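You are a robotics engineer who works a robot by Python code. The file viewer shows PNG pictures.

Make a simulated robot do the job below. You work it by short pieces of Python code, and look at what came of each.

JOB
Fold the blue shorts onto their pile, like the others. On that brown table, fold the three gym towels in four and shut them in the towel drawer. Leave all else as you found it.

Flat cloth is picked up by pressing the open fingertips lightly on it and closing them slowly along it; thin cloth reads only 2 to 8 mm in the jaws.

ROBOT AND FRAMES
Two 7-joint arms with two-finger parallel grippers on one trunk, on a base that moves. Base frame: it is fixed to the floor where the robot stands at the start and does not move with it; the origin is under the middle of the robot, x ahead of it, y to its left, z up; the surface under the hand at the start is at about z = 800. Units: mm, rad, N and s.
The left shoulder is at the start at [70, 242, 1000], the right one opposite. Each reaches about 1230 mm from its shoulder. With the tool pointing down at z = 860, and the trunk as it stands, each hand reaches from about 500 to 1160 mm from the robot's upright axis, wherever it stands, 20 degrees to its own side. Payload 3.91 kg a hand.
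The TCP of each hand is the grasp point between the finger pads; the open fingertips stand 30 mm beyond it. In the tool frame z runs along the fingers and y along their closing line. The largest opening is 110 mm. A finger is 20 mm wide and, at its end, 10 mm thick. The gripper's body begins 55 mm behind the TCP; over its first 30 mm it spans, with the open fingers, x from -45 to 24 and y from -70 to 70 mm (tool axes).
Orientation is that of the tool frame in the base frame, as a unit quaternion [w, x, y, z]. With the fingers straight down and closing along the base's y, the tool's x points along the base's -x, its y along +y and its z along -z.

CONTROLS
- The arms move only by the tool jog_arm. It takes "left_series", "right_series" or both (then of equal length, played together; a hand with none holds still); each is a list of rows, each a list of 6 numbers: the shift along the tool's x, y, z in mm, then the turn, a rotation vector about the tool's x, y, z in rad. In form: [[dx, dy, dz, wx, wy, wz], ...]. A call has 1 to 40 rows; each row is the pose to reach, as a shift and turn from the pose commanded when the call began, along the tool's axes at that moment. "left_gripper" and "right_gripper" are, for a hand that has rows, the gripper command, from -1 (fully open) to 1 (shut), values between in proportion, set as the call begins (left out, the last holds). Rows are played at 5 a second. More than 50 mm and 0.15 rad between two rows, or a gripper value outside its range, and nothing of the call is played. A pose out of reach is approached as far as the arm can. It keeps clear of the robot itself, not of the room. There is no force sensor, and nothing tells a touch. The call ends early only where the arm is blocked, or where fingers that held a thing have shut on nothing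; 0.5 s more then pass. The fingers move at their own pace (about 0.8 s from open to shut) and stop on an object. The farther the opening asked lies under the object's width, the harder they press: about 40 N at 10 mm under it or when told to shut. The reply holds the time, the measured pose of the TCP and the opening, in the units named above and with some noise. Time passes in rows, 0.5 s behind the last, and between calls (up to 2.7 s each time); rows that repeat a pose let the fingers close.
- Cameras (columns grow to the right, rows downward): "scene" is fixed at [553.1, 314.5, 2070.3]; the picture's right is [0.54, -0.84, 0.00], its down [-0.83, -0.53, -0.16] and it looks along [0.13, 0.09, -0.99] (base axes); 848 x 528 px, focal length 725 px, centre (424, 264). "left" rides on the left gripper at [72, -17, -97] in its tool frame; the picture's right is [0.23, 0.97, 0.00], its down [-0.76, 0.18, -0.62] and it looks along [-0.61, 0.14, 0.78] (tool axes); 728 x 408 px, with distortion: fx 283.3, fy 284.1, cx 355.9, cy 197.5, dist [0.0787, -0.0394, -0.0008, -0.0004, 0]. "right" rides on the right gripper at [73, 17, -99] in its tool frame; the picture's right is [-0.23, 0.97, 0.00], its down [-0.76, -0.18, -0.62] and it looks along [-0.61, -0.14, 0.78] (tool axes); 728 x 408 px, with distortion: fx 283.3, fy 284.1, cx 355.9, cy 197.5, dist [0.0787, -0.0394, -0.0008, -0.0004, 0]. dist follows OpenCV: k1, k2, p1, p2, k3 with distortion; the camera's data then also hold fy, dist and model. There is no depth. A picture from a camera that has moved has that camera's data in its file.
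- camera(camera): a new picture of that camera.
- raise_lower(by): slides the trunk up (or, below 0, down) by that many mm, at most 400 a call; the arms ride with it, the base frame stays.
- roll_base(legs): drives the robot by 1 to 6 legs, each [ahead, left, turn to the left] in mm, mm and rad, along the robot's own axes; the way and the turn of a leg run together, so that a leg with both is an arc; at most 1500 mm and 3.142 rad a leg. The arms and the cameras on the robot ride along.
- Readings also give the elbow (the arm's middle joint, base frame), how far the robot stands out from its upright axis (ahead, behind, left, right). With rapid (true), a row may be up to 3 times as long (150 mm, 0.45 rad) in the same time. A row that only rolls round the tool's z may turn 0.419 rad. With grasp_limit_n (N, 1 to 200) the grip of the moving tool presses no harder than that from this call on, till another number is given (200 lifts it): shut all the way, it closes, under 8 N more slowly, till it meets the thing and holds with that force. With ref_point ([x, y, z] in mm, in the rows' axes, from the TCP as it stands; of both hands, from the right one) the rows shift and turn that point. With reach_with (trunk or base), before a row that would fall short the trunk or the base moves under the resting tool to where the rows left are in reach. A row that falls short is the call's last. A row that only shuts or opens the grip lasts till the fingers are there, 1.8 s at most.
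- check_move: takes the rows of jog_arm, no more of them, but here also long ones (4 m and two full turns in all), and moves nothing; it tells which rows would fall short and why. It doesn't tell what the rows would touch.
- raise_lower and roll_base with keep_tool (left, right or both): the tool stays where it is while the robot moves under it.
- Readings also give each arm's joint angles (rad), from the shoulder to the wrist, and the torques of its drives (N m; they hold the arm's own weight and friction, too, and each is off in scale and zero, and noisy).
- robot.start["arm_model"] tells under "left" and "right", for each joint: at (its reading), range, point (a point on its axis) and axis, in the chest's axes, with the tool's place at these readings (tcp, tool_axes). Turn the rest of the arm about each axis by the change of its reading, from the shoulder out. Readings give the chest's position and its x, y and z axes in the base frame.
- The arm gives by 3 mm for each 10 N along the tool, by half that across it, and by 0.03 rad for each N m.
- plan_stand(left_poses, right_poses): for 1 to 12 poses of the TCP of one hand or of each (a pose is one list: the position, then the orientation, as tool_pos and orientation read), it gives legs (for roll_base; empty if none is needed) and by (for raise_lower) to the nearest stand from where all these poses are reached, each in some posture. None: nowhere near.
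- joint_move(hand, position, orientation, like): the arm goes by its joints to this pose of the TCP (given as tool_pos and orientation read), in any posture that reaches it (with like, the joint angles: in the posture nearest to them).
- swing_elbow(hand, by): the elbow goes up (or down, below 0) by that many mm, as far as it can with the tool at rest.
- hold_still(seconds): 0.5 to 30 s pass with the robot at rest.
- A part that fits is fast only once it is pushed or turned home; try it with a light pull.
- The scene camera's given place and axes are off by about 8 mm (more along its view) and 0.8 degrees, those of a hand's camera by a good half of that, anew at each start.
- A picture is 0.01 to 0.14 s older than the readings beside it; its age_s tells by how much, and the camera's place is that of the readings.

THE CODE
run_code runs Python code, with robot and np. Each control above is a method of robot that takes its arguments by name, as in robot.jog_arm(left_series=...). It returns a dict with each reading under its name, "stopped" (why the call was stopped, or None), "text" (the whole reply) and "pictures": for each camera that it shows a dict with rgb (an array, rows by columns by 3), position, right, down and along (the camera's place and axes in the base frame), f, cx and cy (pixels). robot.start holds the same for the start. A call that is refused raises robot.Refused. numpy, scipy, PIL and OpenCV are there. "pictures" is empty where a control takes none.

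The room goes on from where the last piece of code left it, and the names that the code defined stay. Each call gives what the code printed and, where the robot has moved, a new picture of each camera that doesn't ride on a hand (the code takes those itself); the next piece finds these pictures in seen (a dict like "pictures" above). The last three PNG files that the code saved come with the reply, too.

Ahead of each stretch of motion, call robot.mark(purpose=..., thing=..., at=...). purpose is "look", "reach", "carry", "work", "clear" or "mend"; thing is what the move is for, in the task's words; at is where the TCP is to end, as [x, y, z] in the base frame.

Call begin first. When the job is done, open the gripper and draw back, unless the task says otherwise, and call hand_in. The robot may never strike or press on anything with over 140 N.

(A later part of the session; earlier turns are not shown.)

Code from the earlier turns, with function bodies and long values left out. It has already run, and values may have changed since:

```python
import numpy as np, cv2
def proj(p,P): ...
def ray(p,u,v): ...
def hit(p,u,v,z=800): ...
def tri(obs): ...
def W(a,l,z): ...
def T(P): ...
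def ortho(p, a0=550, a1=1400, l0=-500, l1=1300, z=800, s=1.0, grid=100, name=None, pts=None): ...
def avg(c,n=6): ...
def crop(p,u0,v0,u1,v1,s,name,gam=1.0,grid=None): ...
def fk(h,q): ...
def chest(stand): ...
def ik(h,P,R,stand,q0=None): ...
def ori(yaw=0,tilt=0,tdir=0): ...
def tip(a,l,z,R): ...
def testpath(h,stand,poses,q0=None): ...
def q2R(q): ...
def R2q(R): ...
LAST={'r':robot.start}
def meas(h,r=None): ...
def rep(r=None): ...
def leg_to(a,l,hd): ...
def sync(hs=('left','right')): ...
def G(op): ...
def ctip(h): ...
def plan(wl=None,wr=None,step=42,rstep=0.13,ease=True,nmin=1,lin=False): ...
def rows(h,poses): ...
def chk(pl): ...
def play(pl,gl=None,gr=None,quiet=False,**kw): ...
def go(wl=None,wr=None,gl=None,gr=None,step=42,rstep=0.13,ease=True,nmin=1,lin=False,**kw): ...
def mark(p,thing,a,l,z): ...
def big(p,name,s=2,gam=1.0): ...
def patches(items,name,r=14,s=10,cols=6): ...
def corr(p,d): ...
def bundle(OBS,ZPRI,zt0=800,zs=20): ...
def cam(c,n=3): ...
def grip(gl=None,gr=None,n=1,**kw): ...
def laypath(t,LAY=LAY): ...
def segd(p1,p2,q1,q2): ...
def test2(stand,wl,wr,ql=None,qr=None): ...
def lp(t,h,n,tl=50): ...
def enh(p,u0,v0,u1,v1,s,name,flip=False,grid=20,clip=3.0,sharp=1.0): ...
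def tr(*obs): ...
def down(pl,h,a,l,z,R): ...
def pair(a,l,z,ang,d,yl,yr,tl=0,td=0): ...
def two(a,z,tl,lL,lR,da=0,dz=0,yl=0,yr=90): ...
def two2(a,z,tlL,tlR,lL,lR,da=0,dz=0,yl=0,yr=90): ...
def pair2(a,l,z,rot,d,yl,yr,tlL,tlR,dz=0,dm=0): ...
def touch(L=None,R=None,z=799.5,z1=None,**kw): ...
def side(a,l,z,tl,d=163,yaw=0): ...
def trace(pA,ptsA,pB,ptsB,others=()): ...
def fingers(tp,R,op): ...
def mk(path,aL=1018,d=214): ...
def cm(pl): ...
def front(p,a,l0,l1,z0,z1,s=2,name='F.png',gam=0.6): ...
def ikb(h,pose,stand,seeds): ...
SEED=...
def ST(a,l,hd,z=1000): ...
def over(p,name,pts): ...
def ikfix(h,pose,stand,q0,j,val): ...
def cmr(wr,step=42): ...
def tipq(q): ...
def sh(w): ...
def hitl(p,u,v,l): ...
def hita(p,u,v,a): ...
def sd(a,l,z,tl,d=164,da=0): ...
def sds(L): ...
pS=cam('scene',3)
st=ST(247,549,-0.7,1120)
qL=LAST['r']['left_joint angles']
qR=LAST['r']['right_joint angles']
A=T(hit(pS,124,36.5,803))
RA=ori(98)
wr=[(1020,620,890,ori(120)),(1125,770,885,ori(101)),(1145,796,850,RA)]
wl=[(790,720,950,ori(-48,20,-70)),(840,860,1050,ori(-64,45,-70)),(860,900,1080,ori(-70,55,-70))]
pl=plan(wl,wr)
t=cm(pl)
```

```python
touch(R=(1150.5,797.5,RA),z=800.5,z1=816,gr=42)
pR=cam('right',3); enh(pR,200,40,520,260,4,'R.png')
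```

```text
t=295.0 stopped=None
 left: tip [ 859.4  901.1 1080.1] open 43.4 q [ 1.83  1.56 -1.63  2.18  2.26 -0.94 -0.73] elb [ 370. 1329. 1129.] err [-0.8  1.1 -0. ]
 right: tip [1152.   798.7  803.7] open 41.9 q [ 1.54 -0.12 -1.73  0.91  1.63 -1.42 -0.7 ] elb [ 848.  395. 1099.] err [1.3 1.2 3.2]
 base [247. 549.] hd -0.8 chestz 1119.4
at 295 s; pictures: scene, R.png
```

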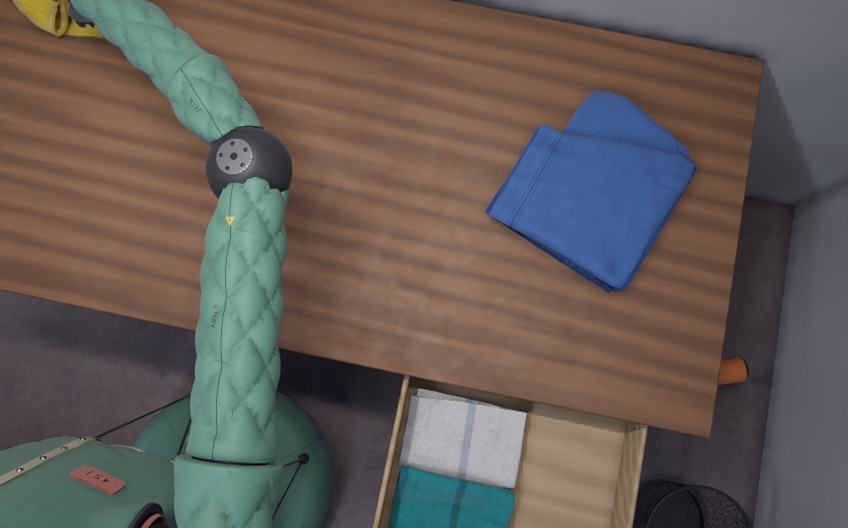

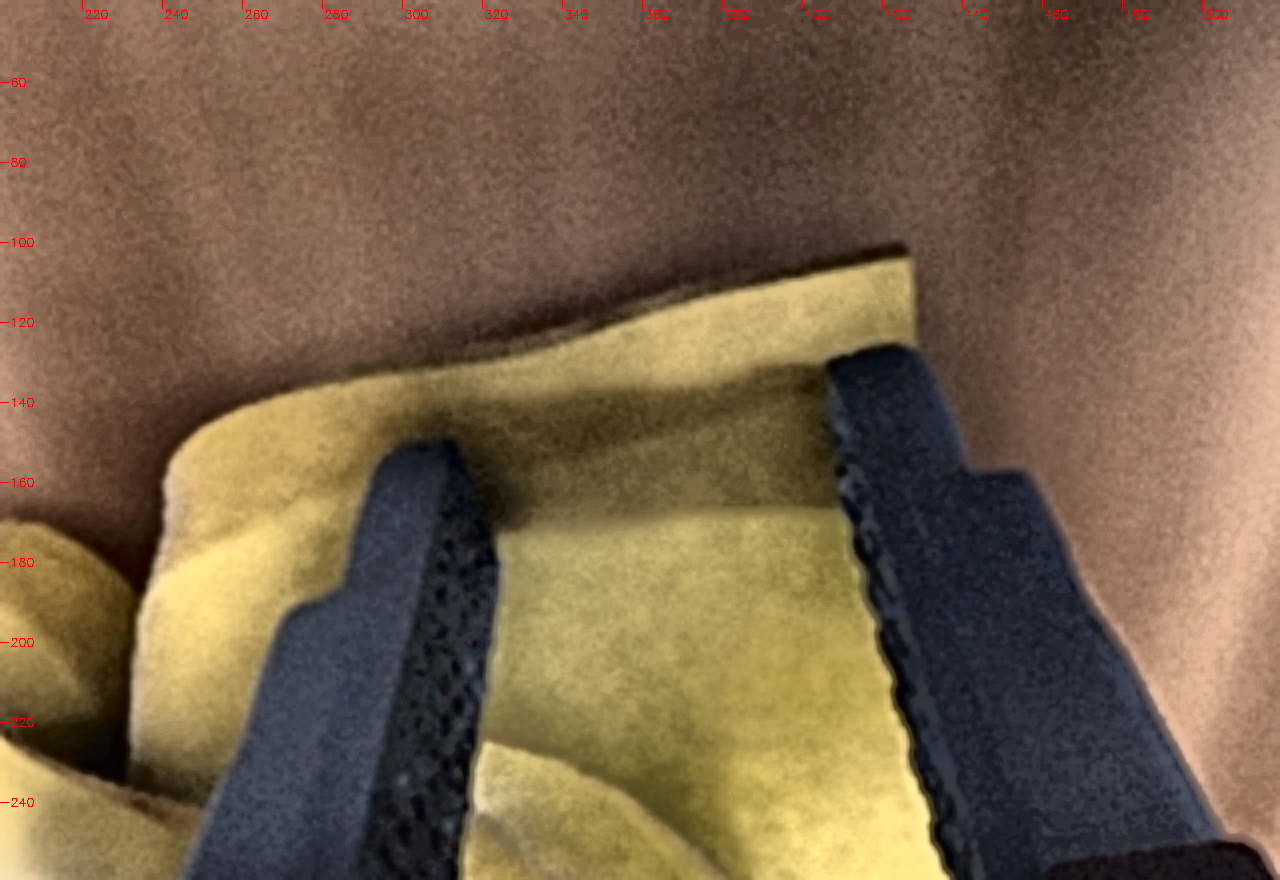

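```python
mark('work','yellow towel',1150,797,801)
grip(gr=0,grasp_limit_n=30)
if LAST['r']['right_opening']>2:
    wr=[(1148,797,860,RA),(1110,770,1020,ori(112)),(1020,690,1220,ori(140)),(960,640,1335,ori(165))]
    pl=plan(None,wr,step=38); t=cm(pl); print(t)
    if 'every row' in t:
        mark('carry','yellow towel',960,640,1335)
        play(pl)
```

```text
t=296.8 stopped=None
 left: tip [ 859.9  901.3 1079.7] open 43.4 q [ 1.83  1.56 -1.63  2.18  2.26 -0.94 -0.74] elb [ 371. 1329. 1129.] err [-0.3  1.3 -0.4]
 right: tip [1151.5  798.4  803.5] open 4.4 q [ 1.55 -0.12 -1.74  0.91  1.65 -1.42 -0.7 ] elb [ 848.  395. 1102.] err [1. 1. 3.]
 base [247. 549.] hd -0.8 chestz 1119.6
every row is in reach
t=301.2 stopped=None
 left: tip [ 860.1  901.2 1079.8] open 43.4 q [ 1.83  1.56 -1.64  2.17  2.27 -0.94 -0.74] elb [ 370. 1329. 1129.] err [-0.1  1.2 -0.3]
 right: tip [ 959.7  641.3 1335.5] open 4.4 q [ 2.15  0.26 -1.52  1.41  2.1  -1.83 -1.65] elb [ 758.  197. 1414.] err [-0.3  1.5  0.5]
 base [247. 549.] hd -0.8 chestz 1120.2
at 302 s; pictures: scene
```

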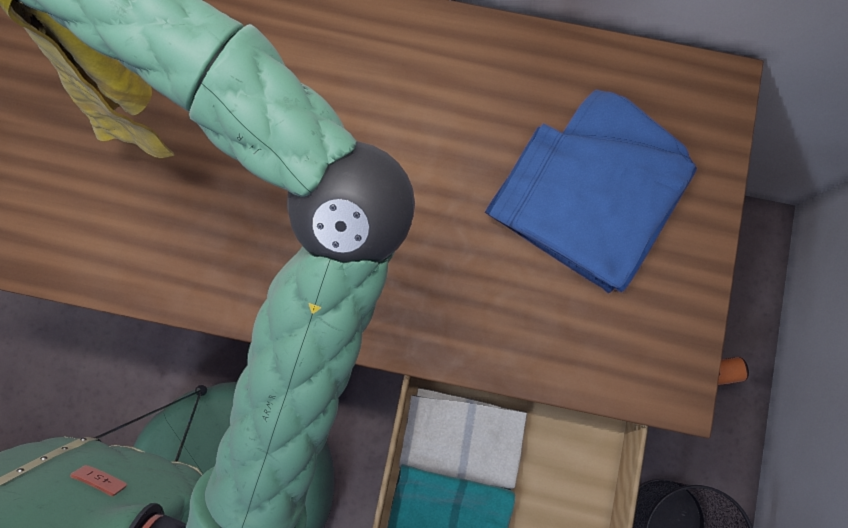

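```python
pL=cam('left',3); big(pL,'L.png'); pR=cam('right',3); big(pR,'R.png'); pS=cam('scene',3); enh(pS,0,0,300,280,4,'S.png')
```

```text
at 309 s; pictures: L.png, R.png, S.png
```

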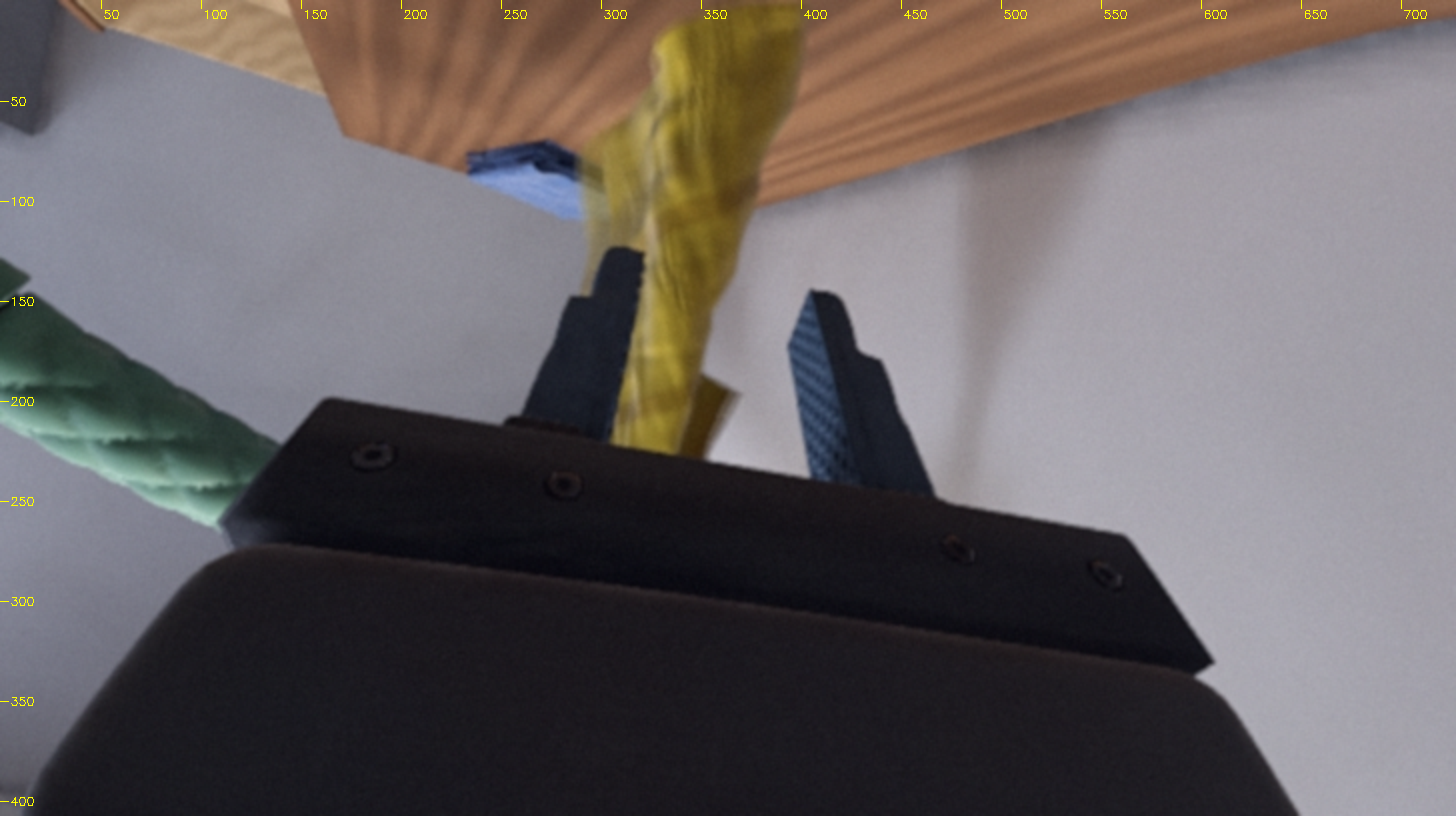

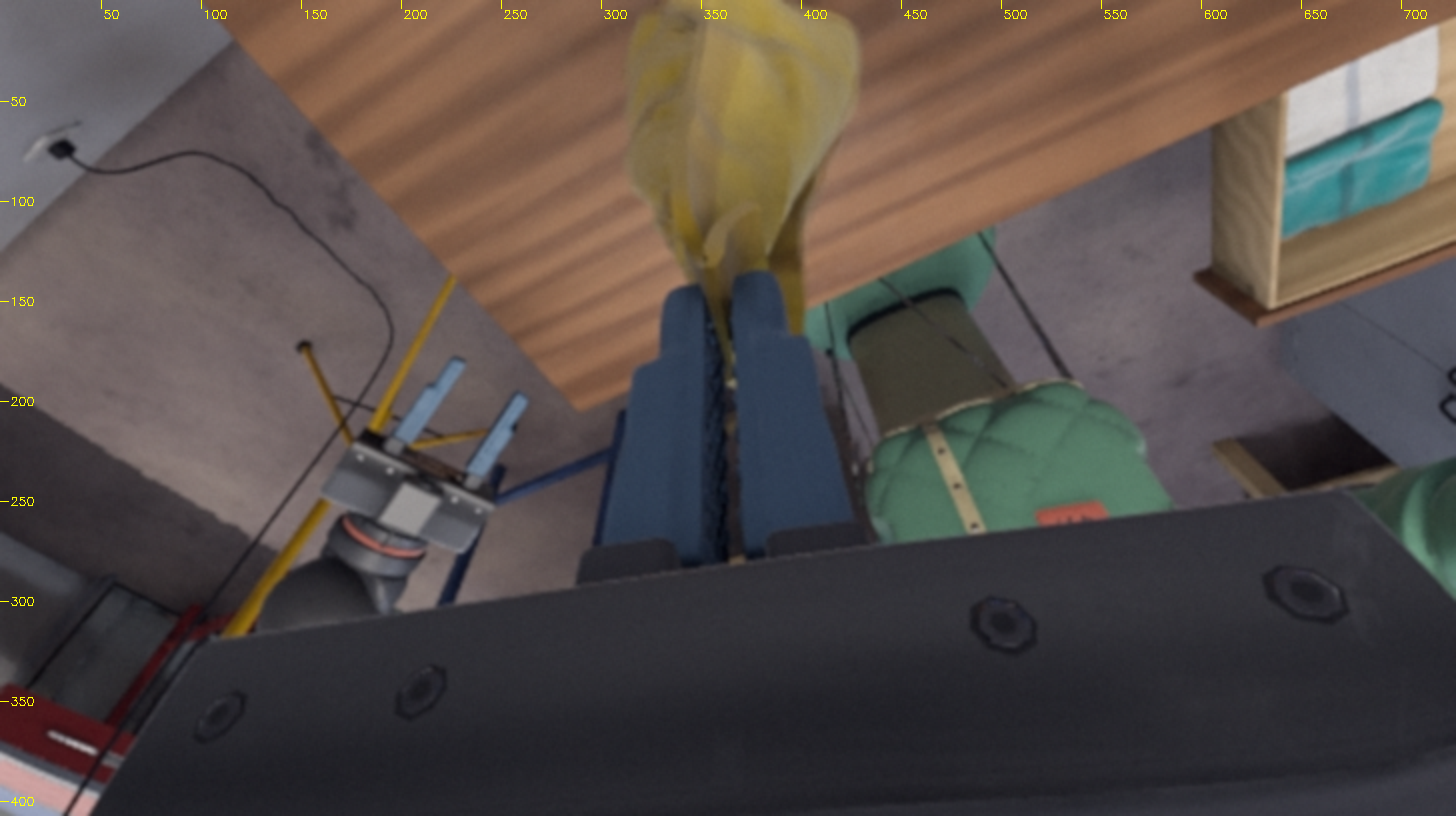

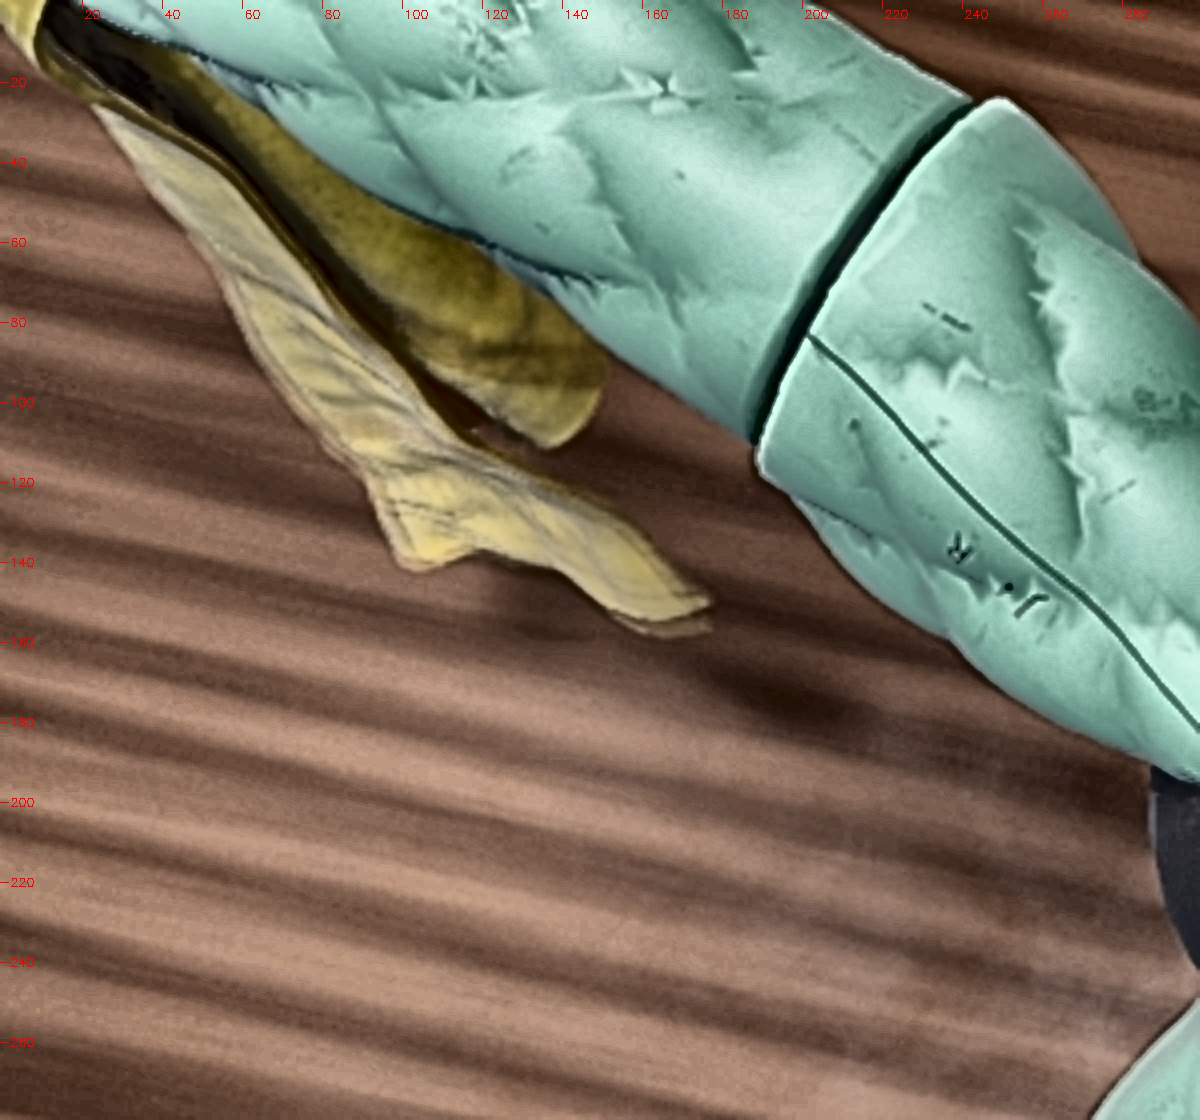

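```python
LAST['r']=robot.hold_still(seconds=3)
pL=cam('left',2); enh(pL,240,0,440,250,5,'L.png',flip=True,clip=2); pR=cam('right',2); enh(pR,270,0,470,200,6,'R.png',clip=2); pS=cam('scene',2); enh(pS,0,0,220,180,6,'S.png')
```

```text
at 315 s; pictures: scene, L.png, R.png, S.png
```

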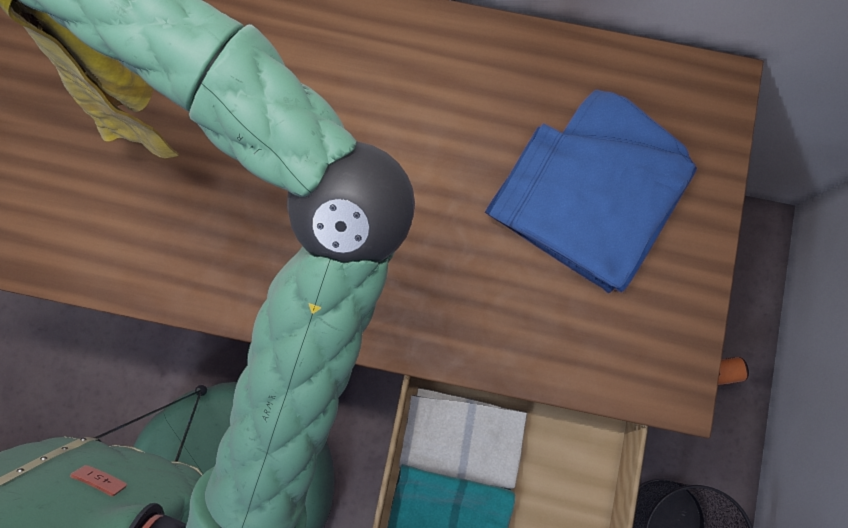

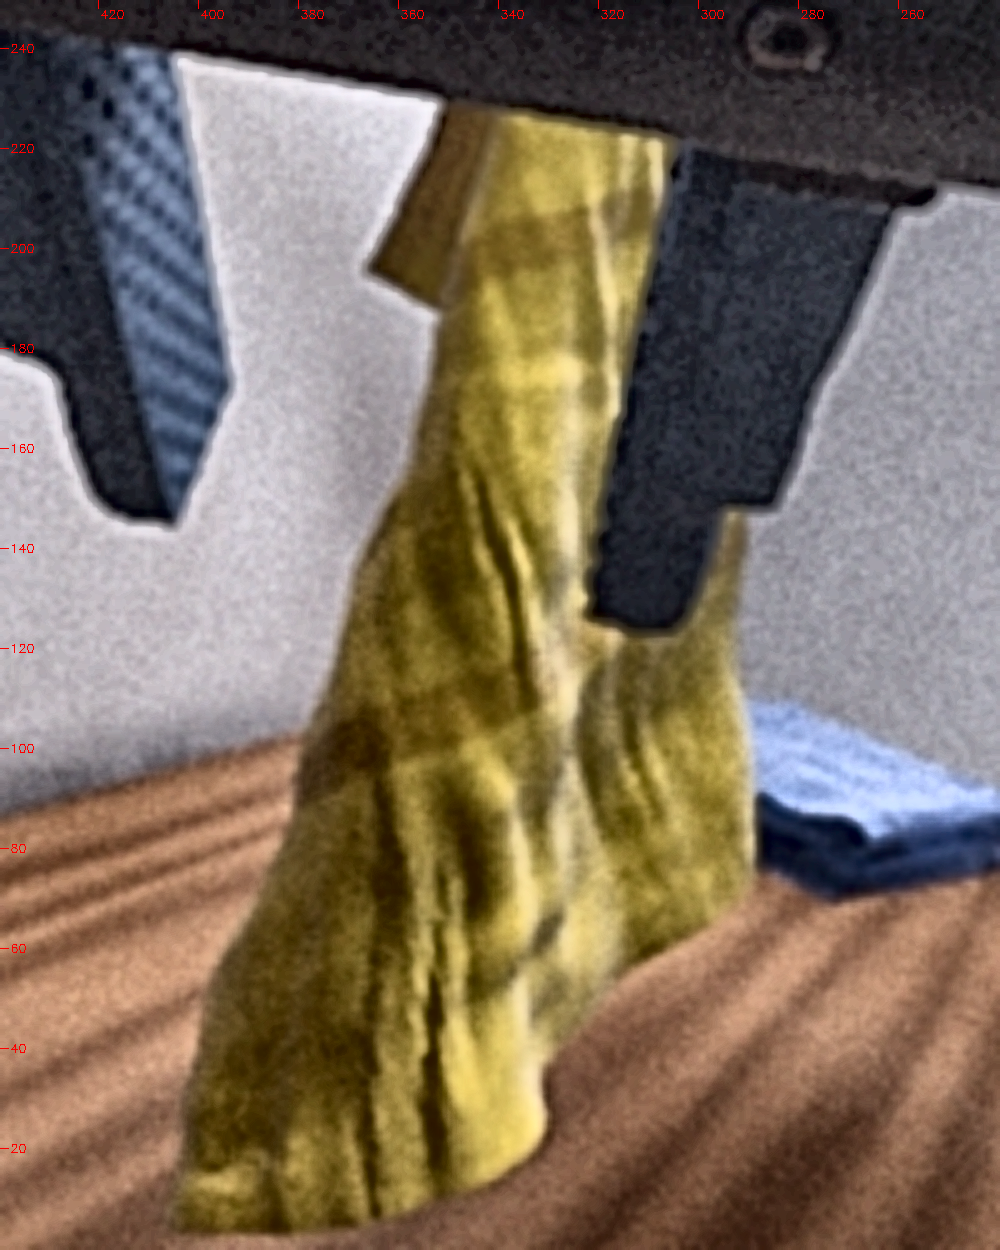

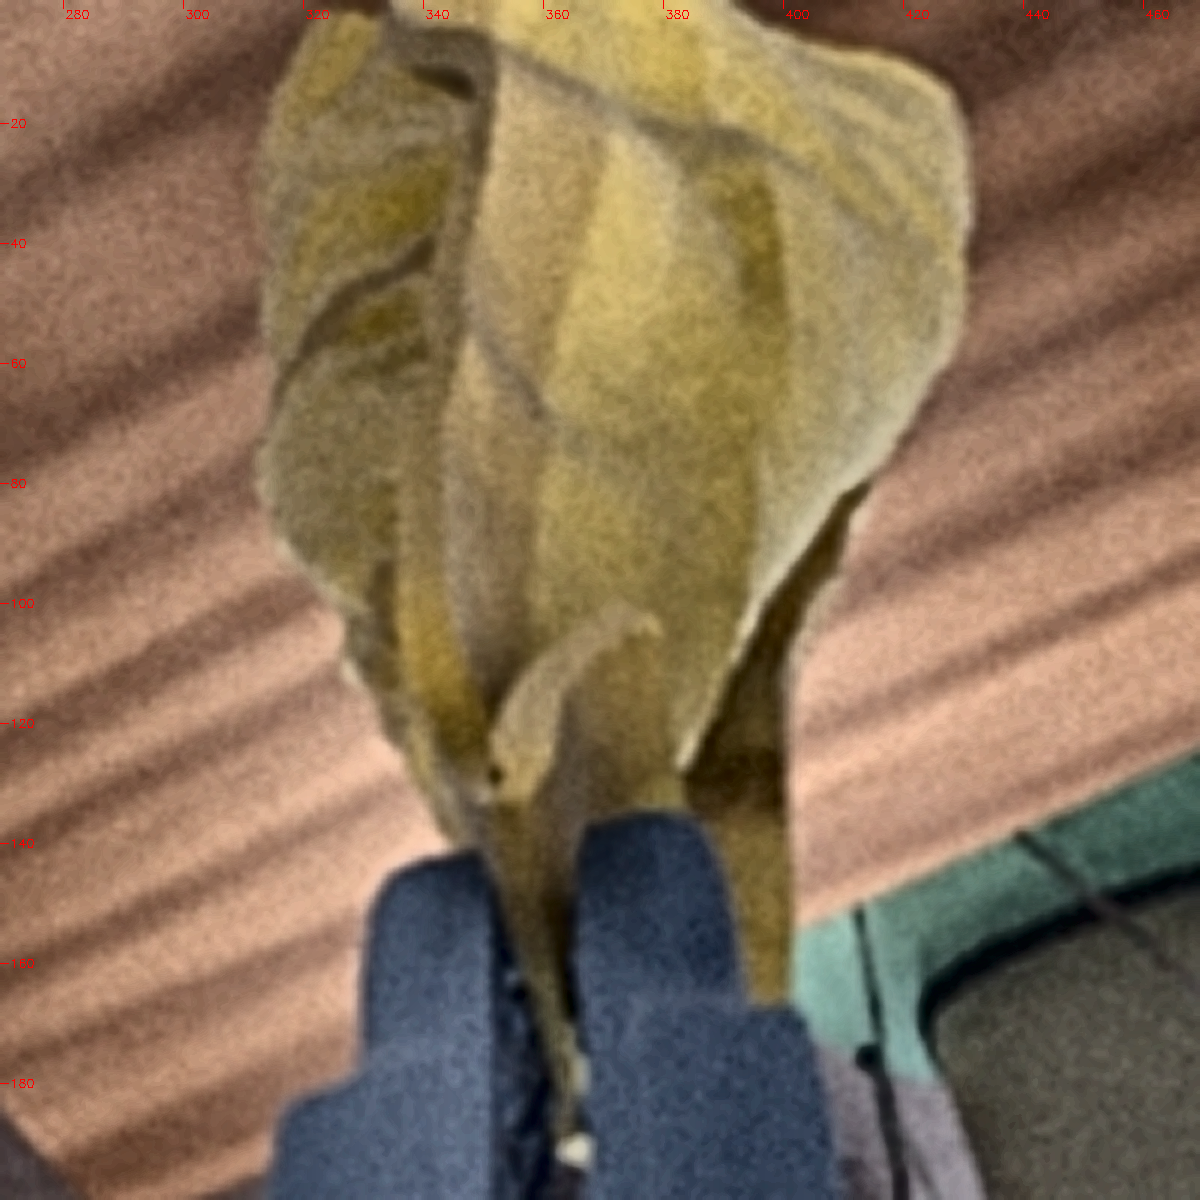

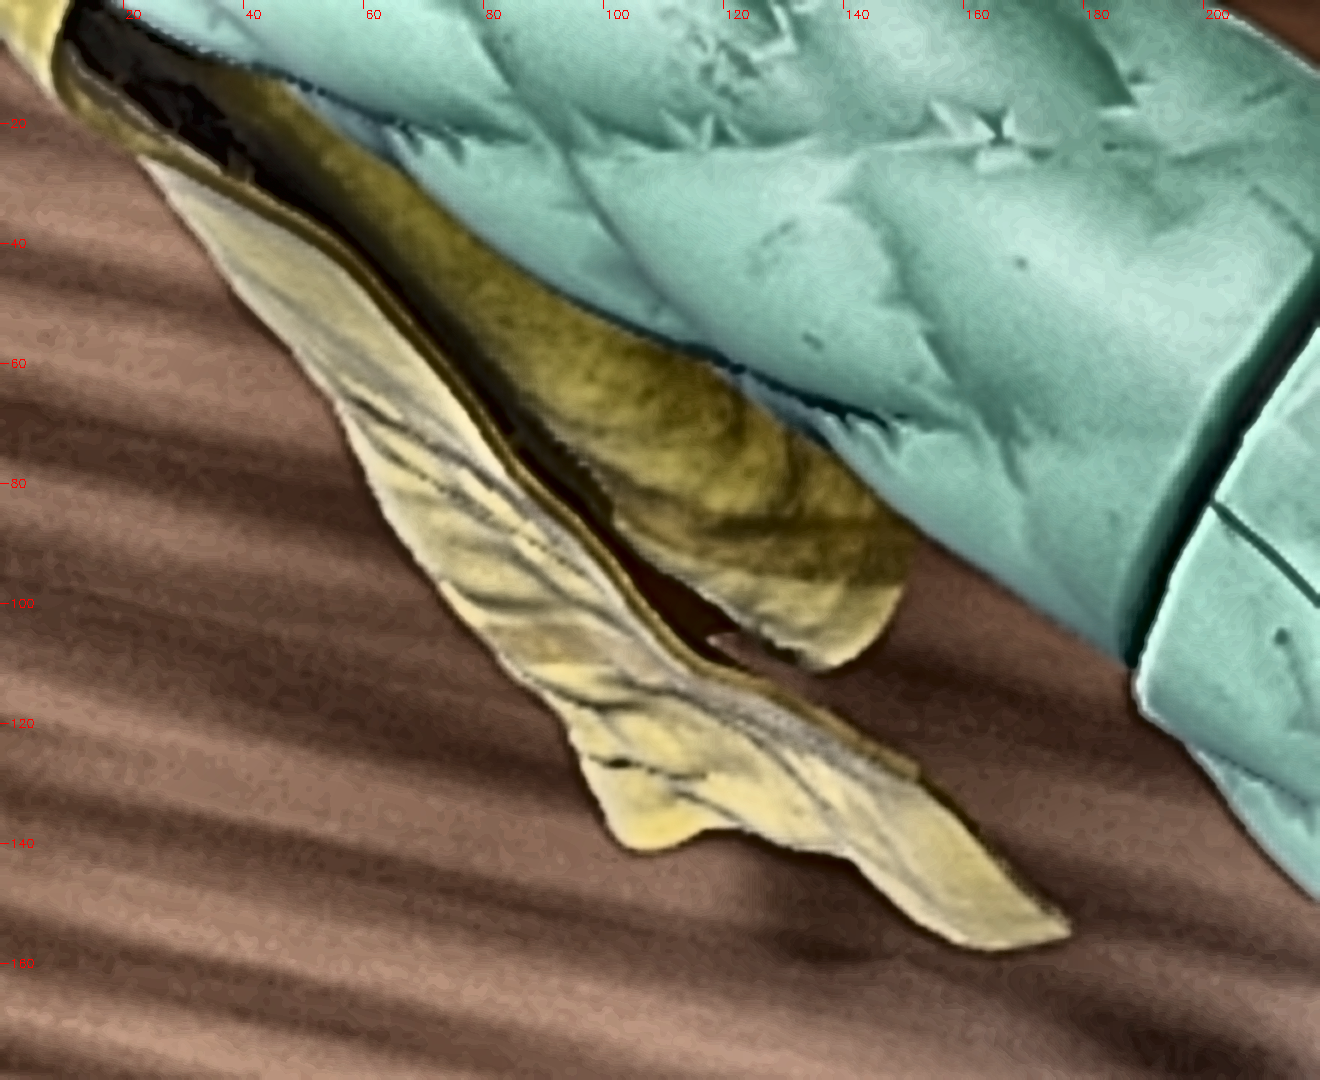

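```python
pL=cam('left',3); pR=cam('right',3)
enh(pL,320,160,400,240,12,'L.png',flip=True,clip=2,grid=10); enh(pR,300,0,400,100,11,'R.png',clip=3,grid=10)
for t in (380,400,420,440,460,480):
    X=pL['position']+ray(pL,366,196)*t; print(t,T(X).round(0),proj(pR,X).round(0),round(np.linalg.norm(X-W(960,641,1335))))
print(T(pL['position']),T(pR['position']))
```

```text
380 [ 981.  711. 1112.] [296.  65.] 235
400 [ 991.  694. 1113.] [303.  47.] 231
420 [1001.  676. 1113.] [311.  29.] 228
440 [1011.  659. 1114.] [320.   8.] 227
460 [1022.  642. 1115.] [329. -14.] 228
480 [1032.  625. 1116.] [340. -39.] 231
[ 789.32592423 1038.41973396 1096.08271625] [1024.01447742  613.64159121 1452.89594361]
at 315 s; pictures: L.png, R.png
```

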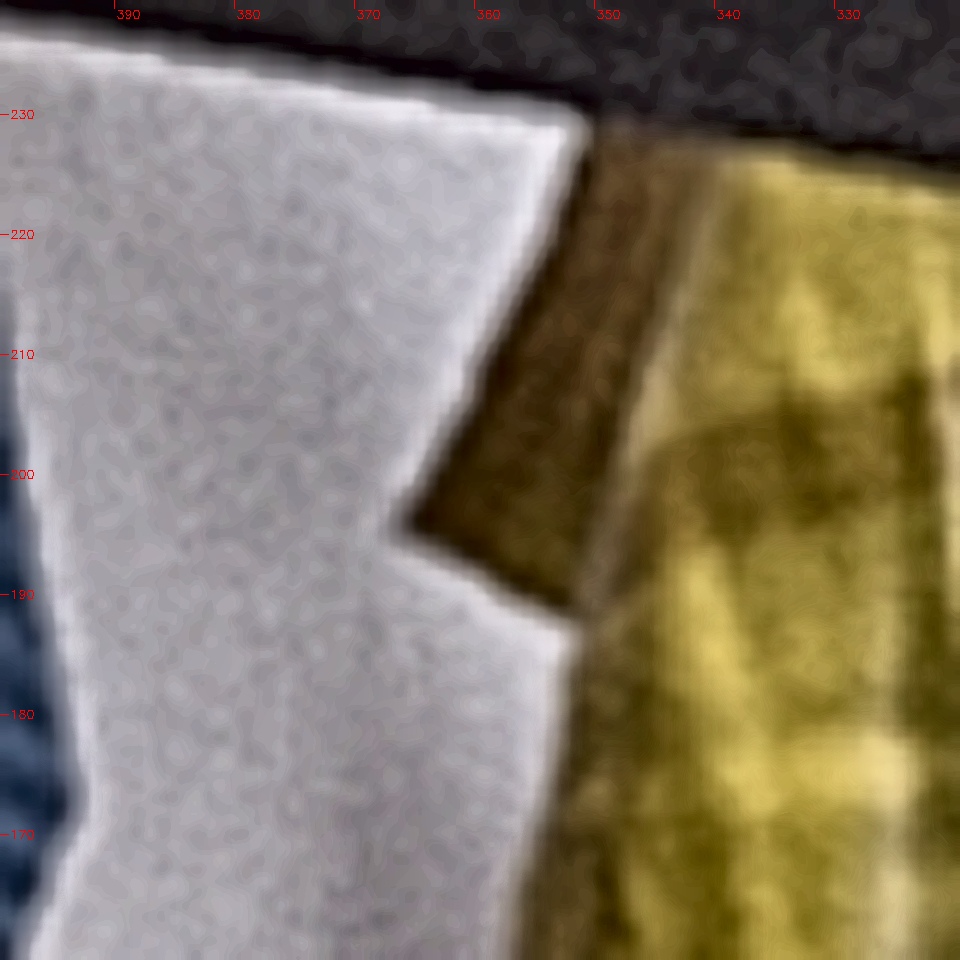

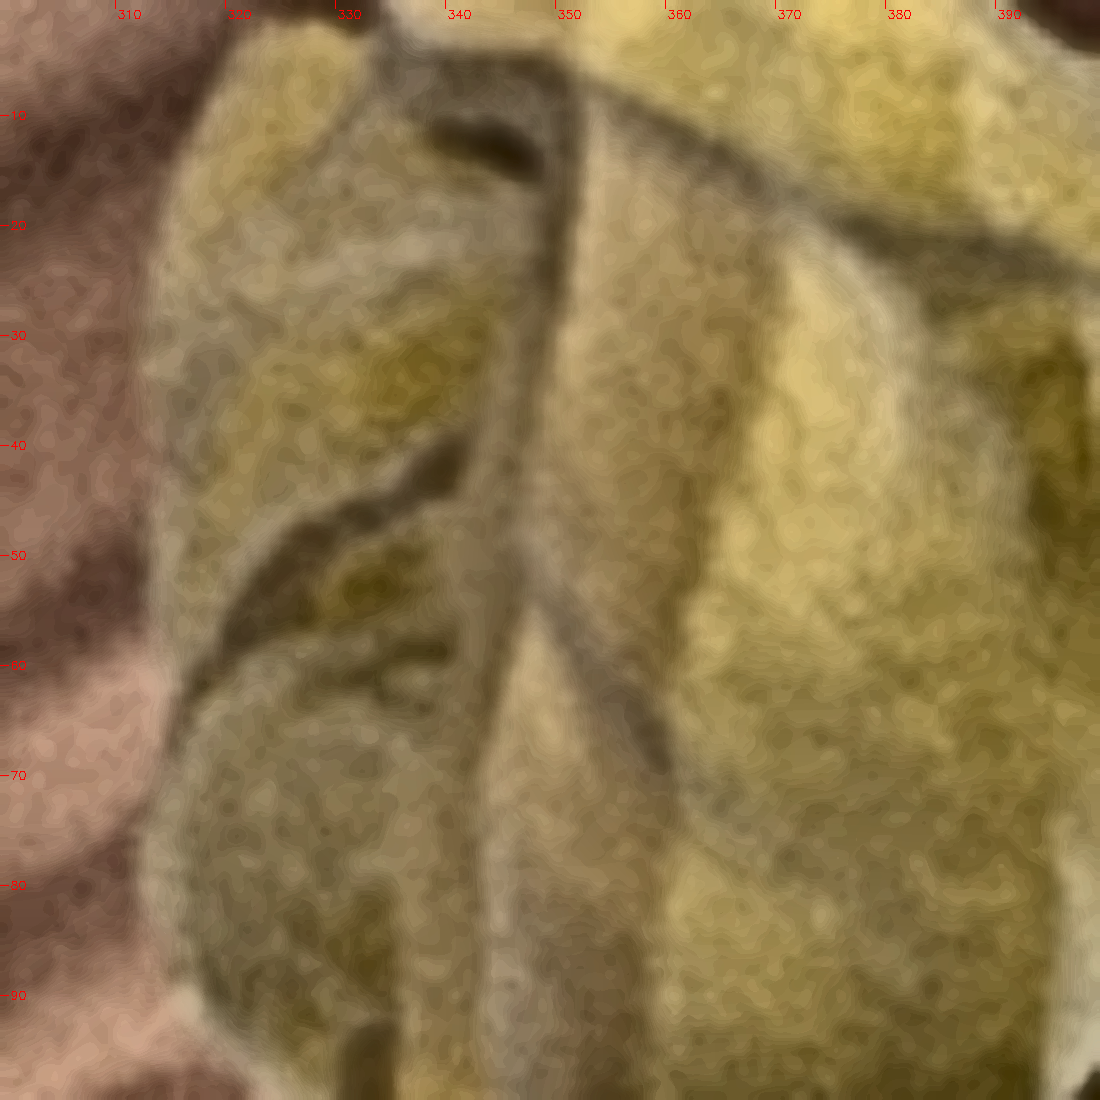

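```python
ps=cam('scene'); pl_=cam('left'); pr_=cam('right')
big(ps,'s.png',1.6); big(pl_,'l.png',2); big(pr_,'r.png',2)
rep()
print(T(pl_['position']),T(pr_['position']))
```

```text
t=314.1 stopped=None
 left: tip [ 860.2  901.3 1079.6] open 43.4 q [ 1.83  1.56 -1.64  2.17  2.27 -0.94 -0.74] elb [ 370. 1329. 1129.] err [ 0.1  1.3 -0.5]
 right: tip [ 960.   641.5 1335.3] open 4.4 q [ 2.15  0.26 -1.52  1.41  2.1  -1.83 -1.65] elb [ 758.  197. 1414.] err [-0.   1.7  0.3]
 base [247. 549.] hd -0.8 chestz 1120.1
[ 789.32592423 1038.41973396 1096.08271625] [1024.01447742  613.64159121 1452.89594361]
at 315 s; pictures: s.png, l.png, r.png
```

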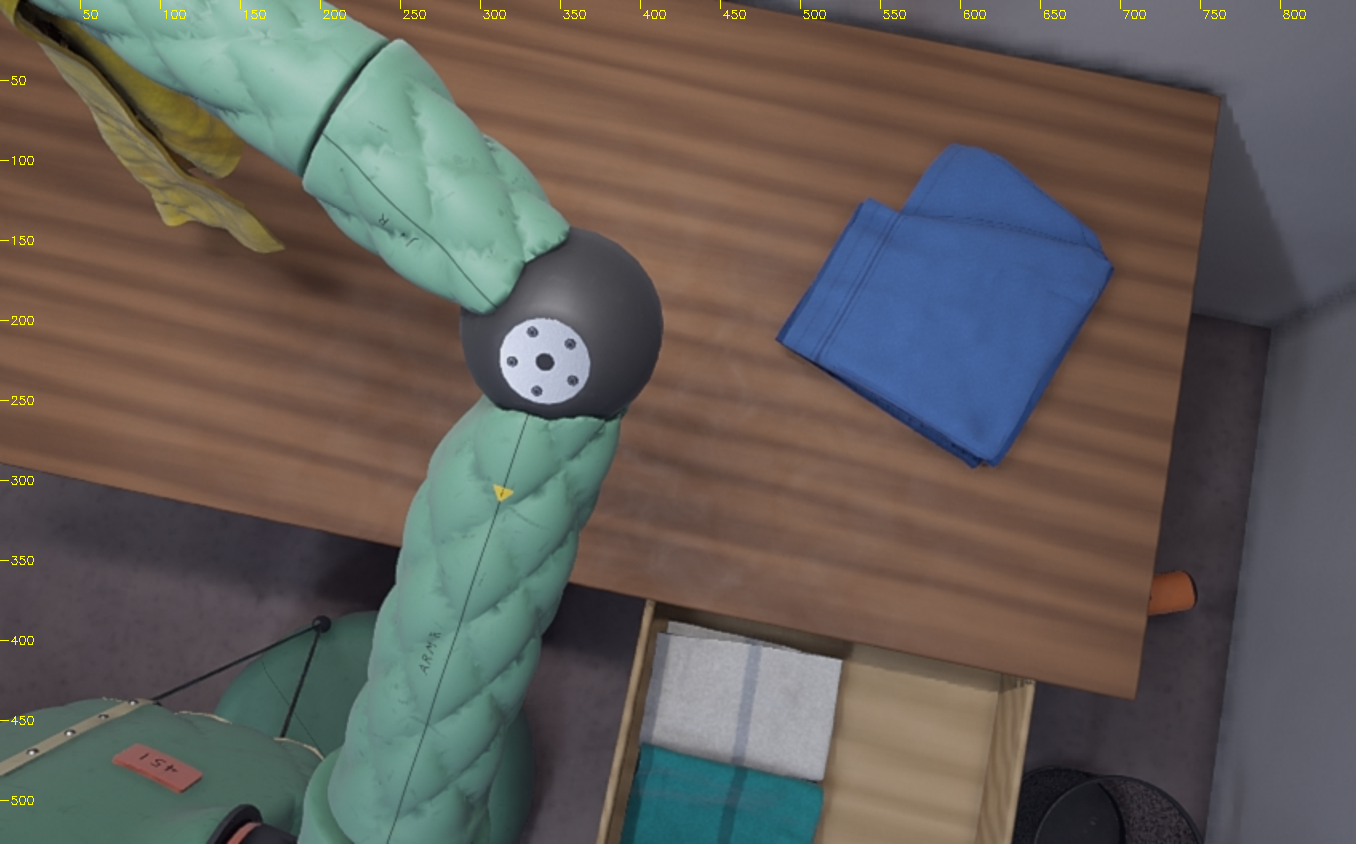

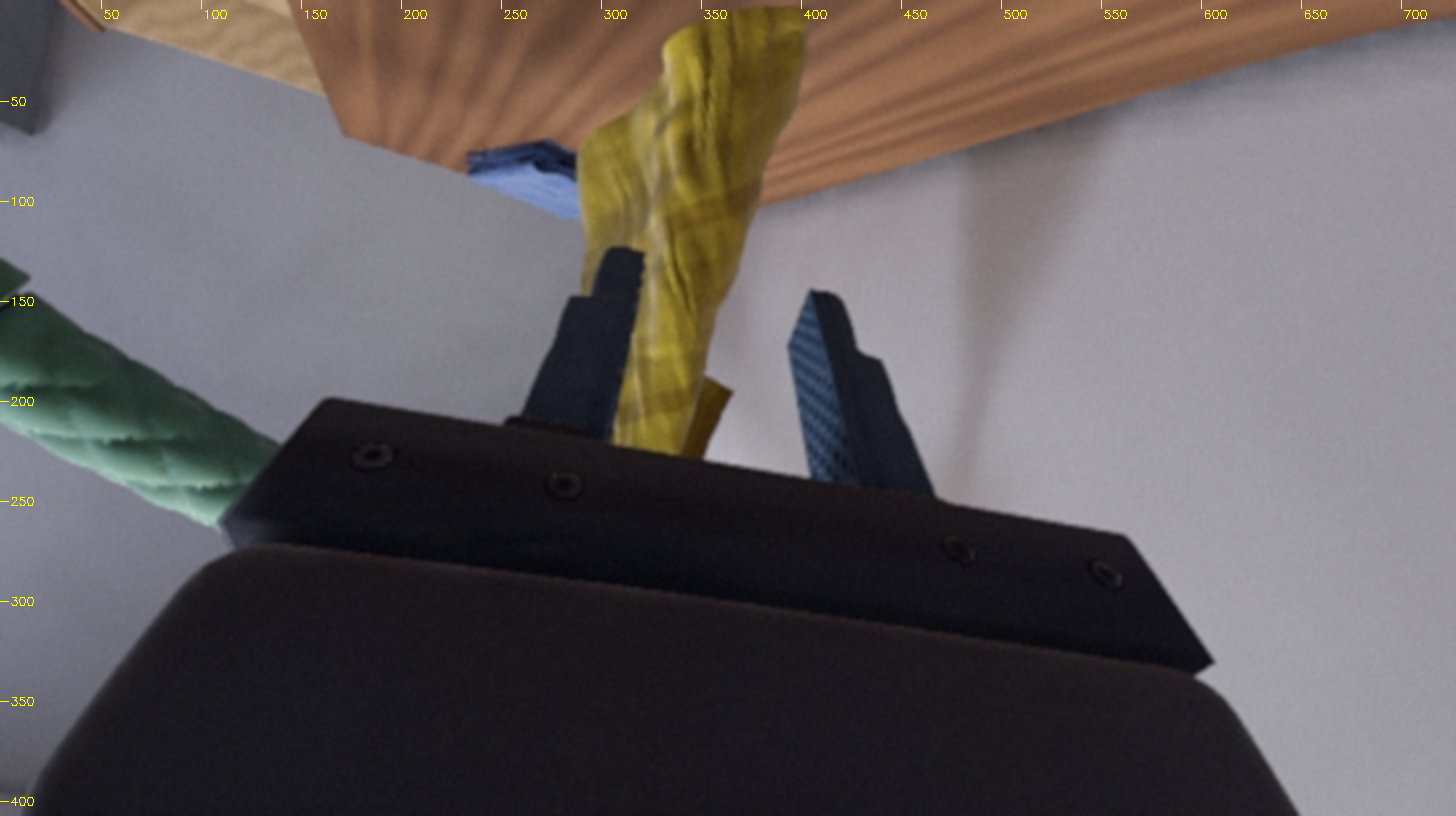

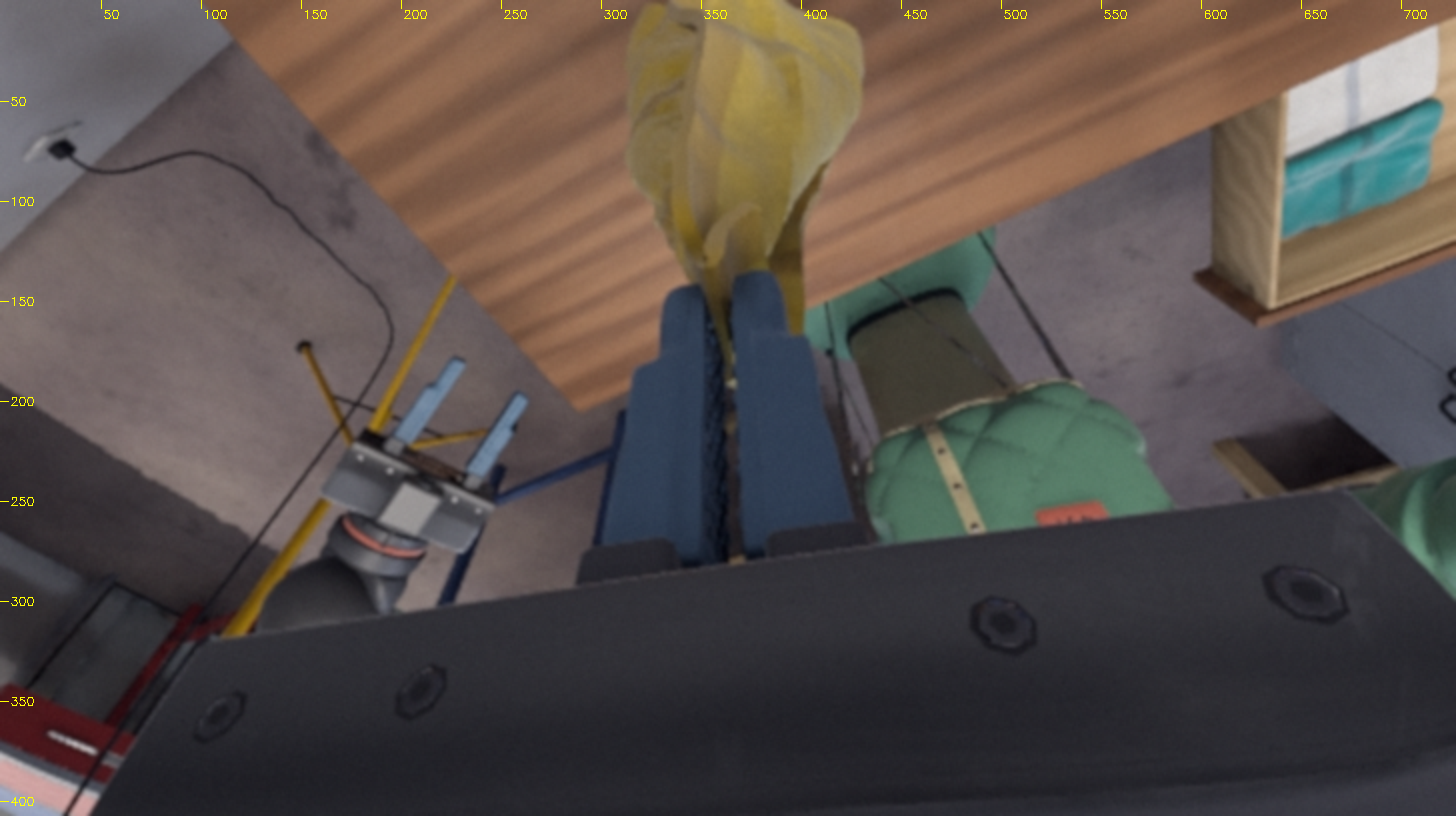

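```python
enh(pl_,260,0,430,240,5,'l.png',flip=True)
enh(pr_,290,0,450,180,6,'r.png')
enh(ps,0,0,200,180,6,'s.png')
```

```text
at 315 s; pictures: l.png, r.png, s.png
```

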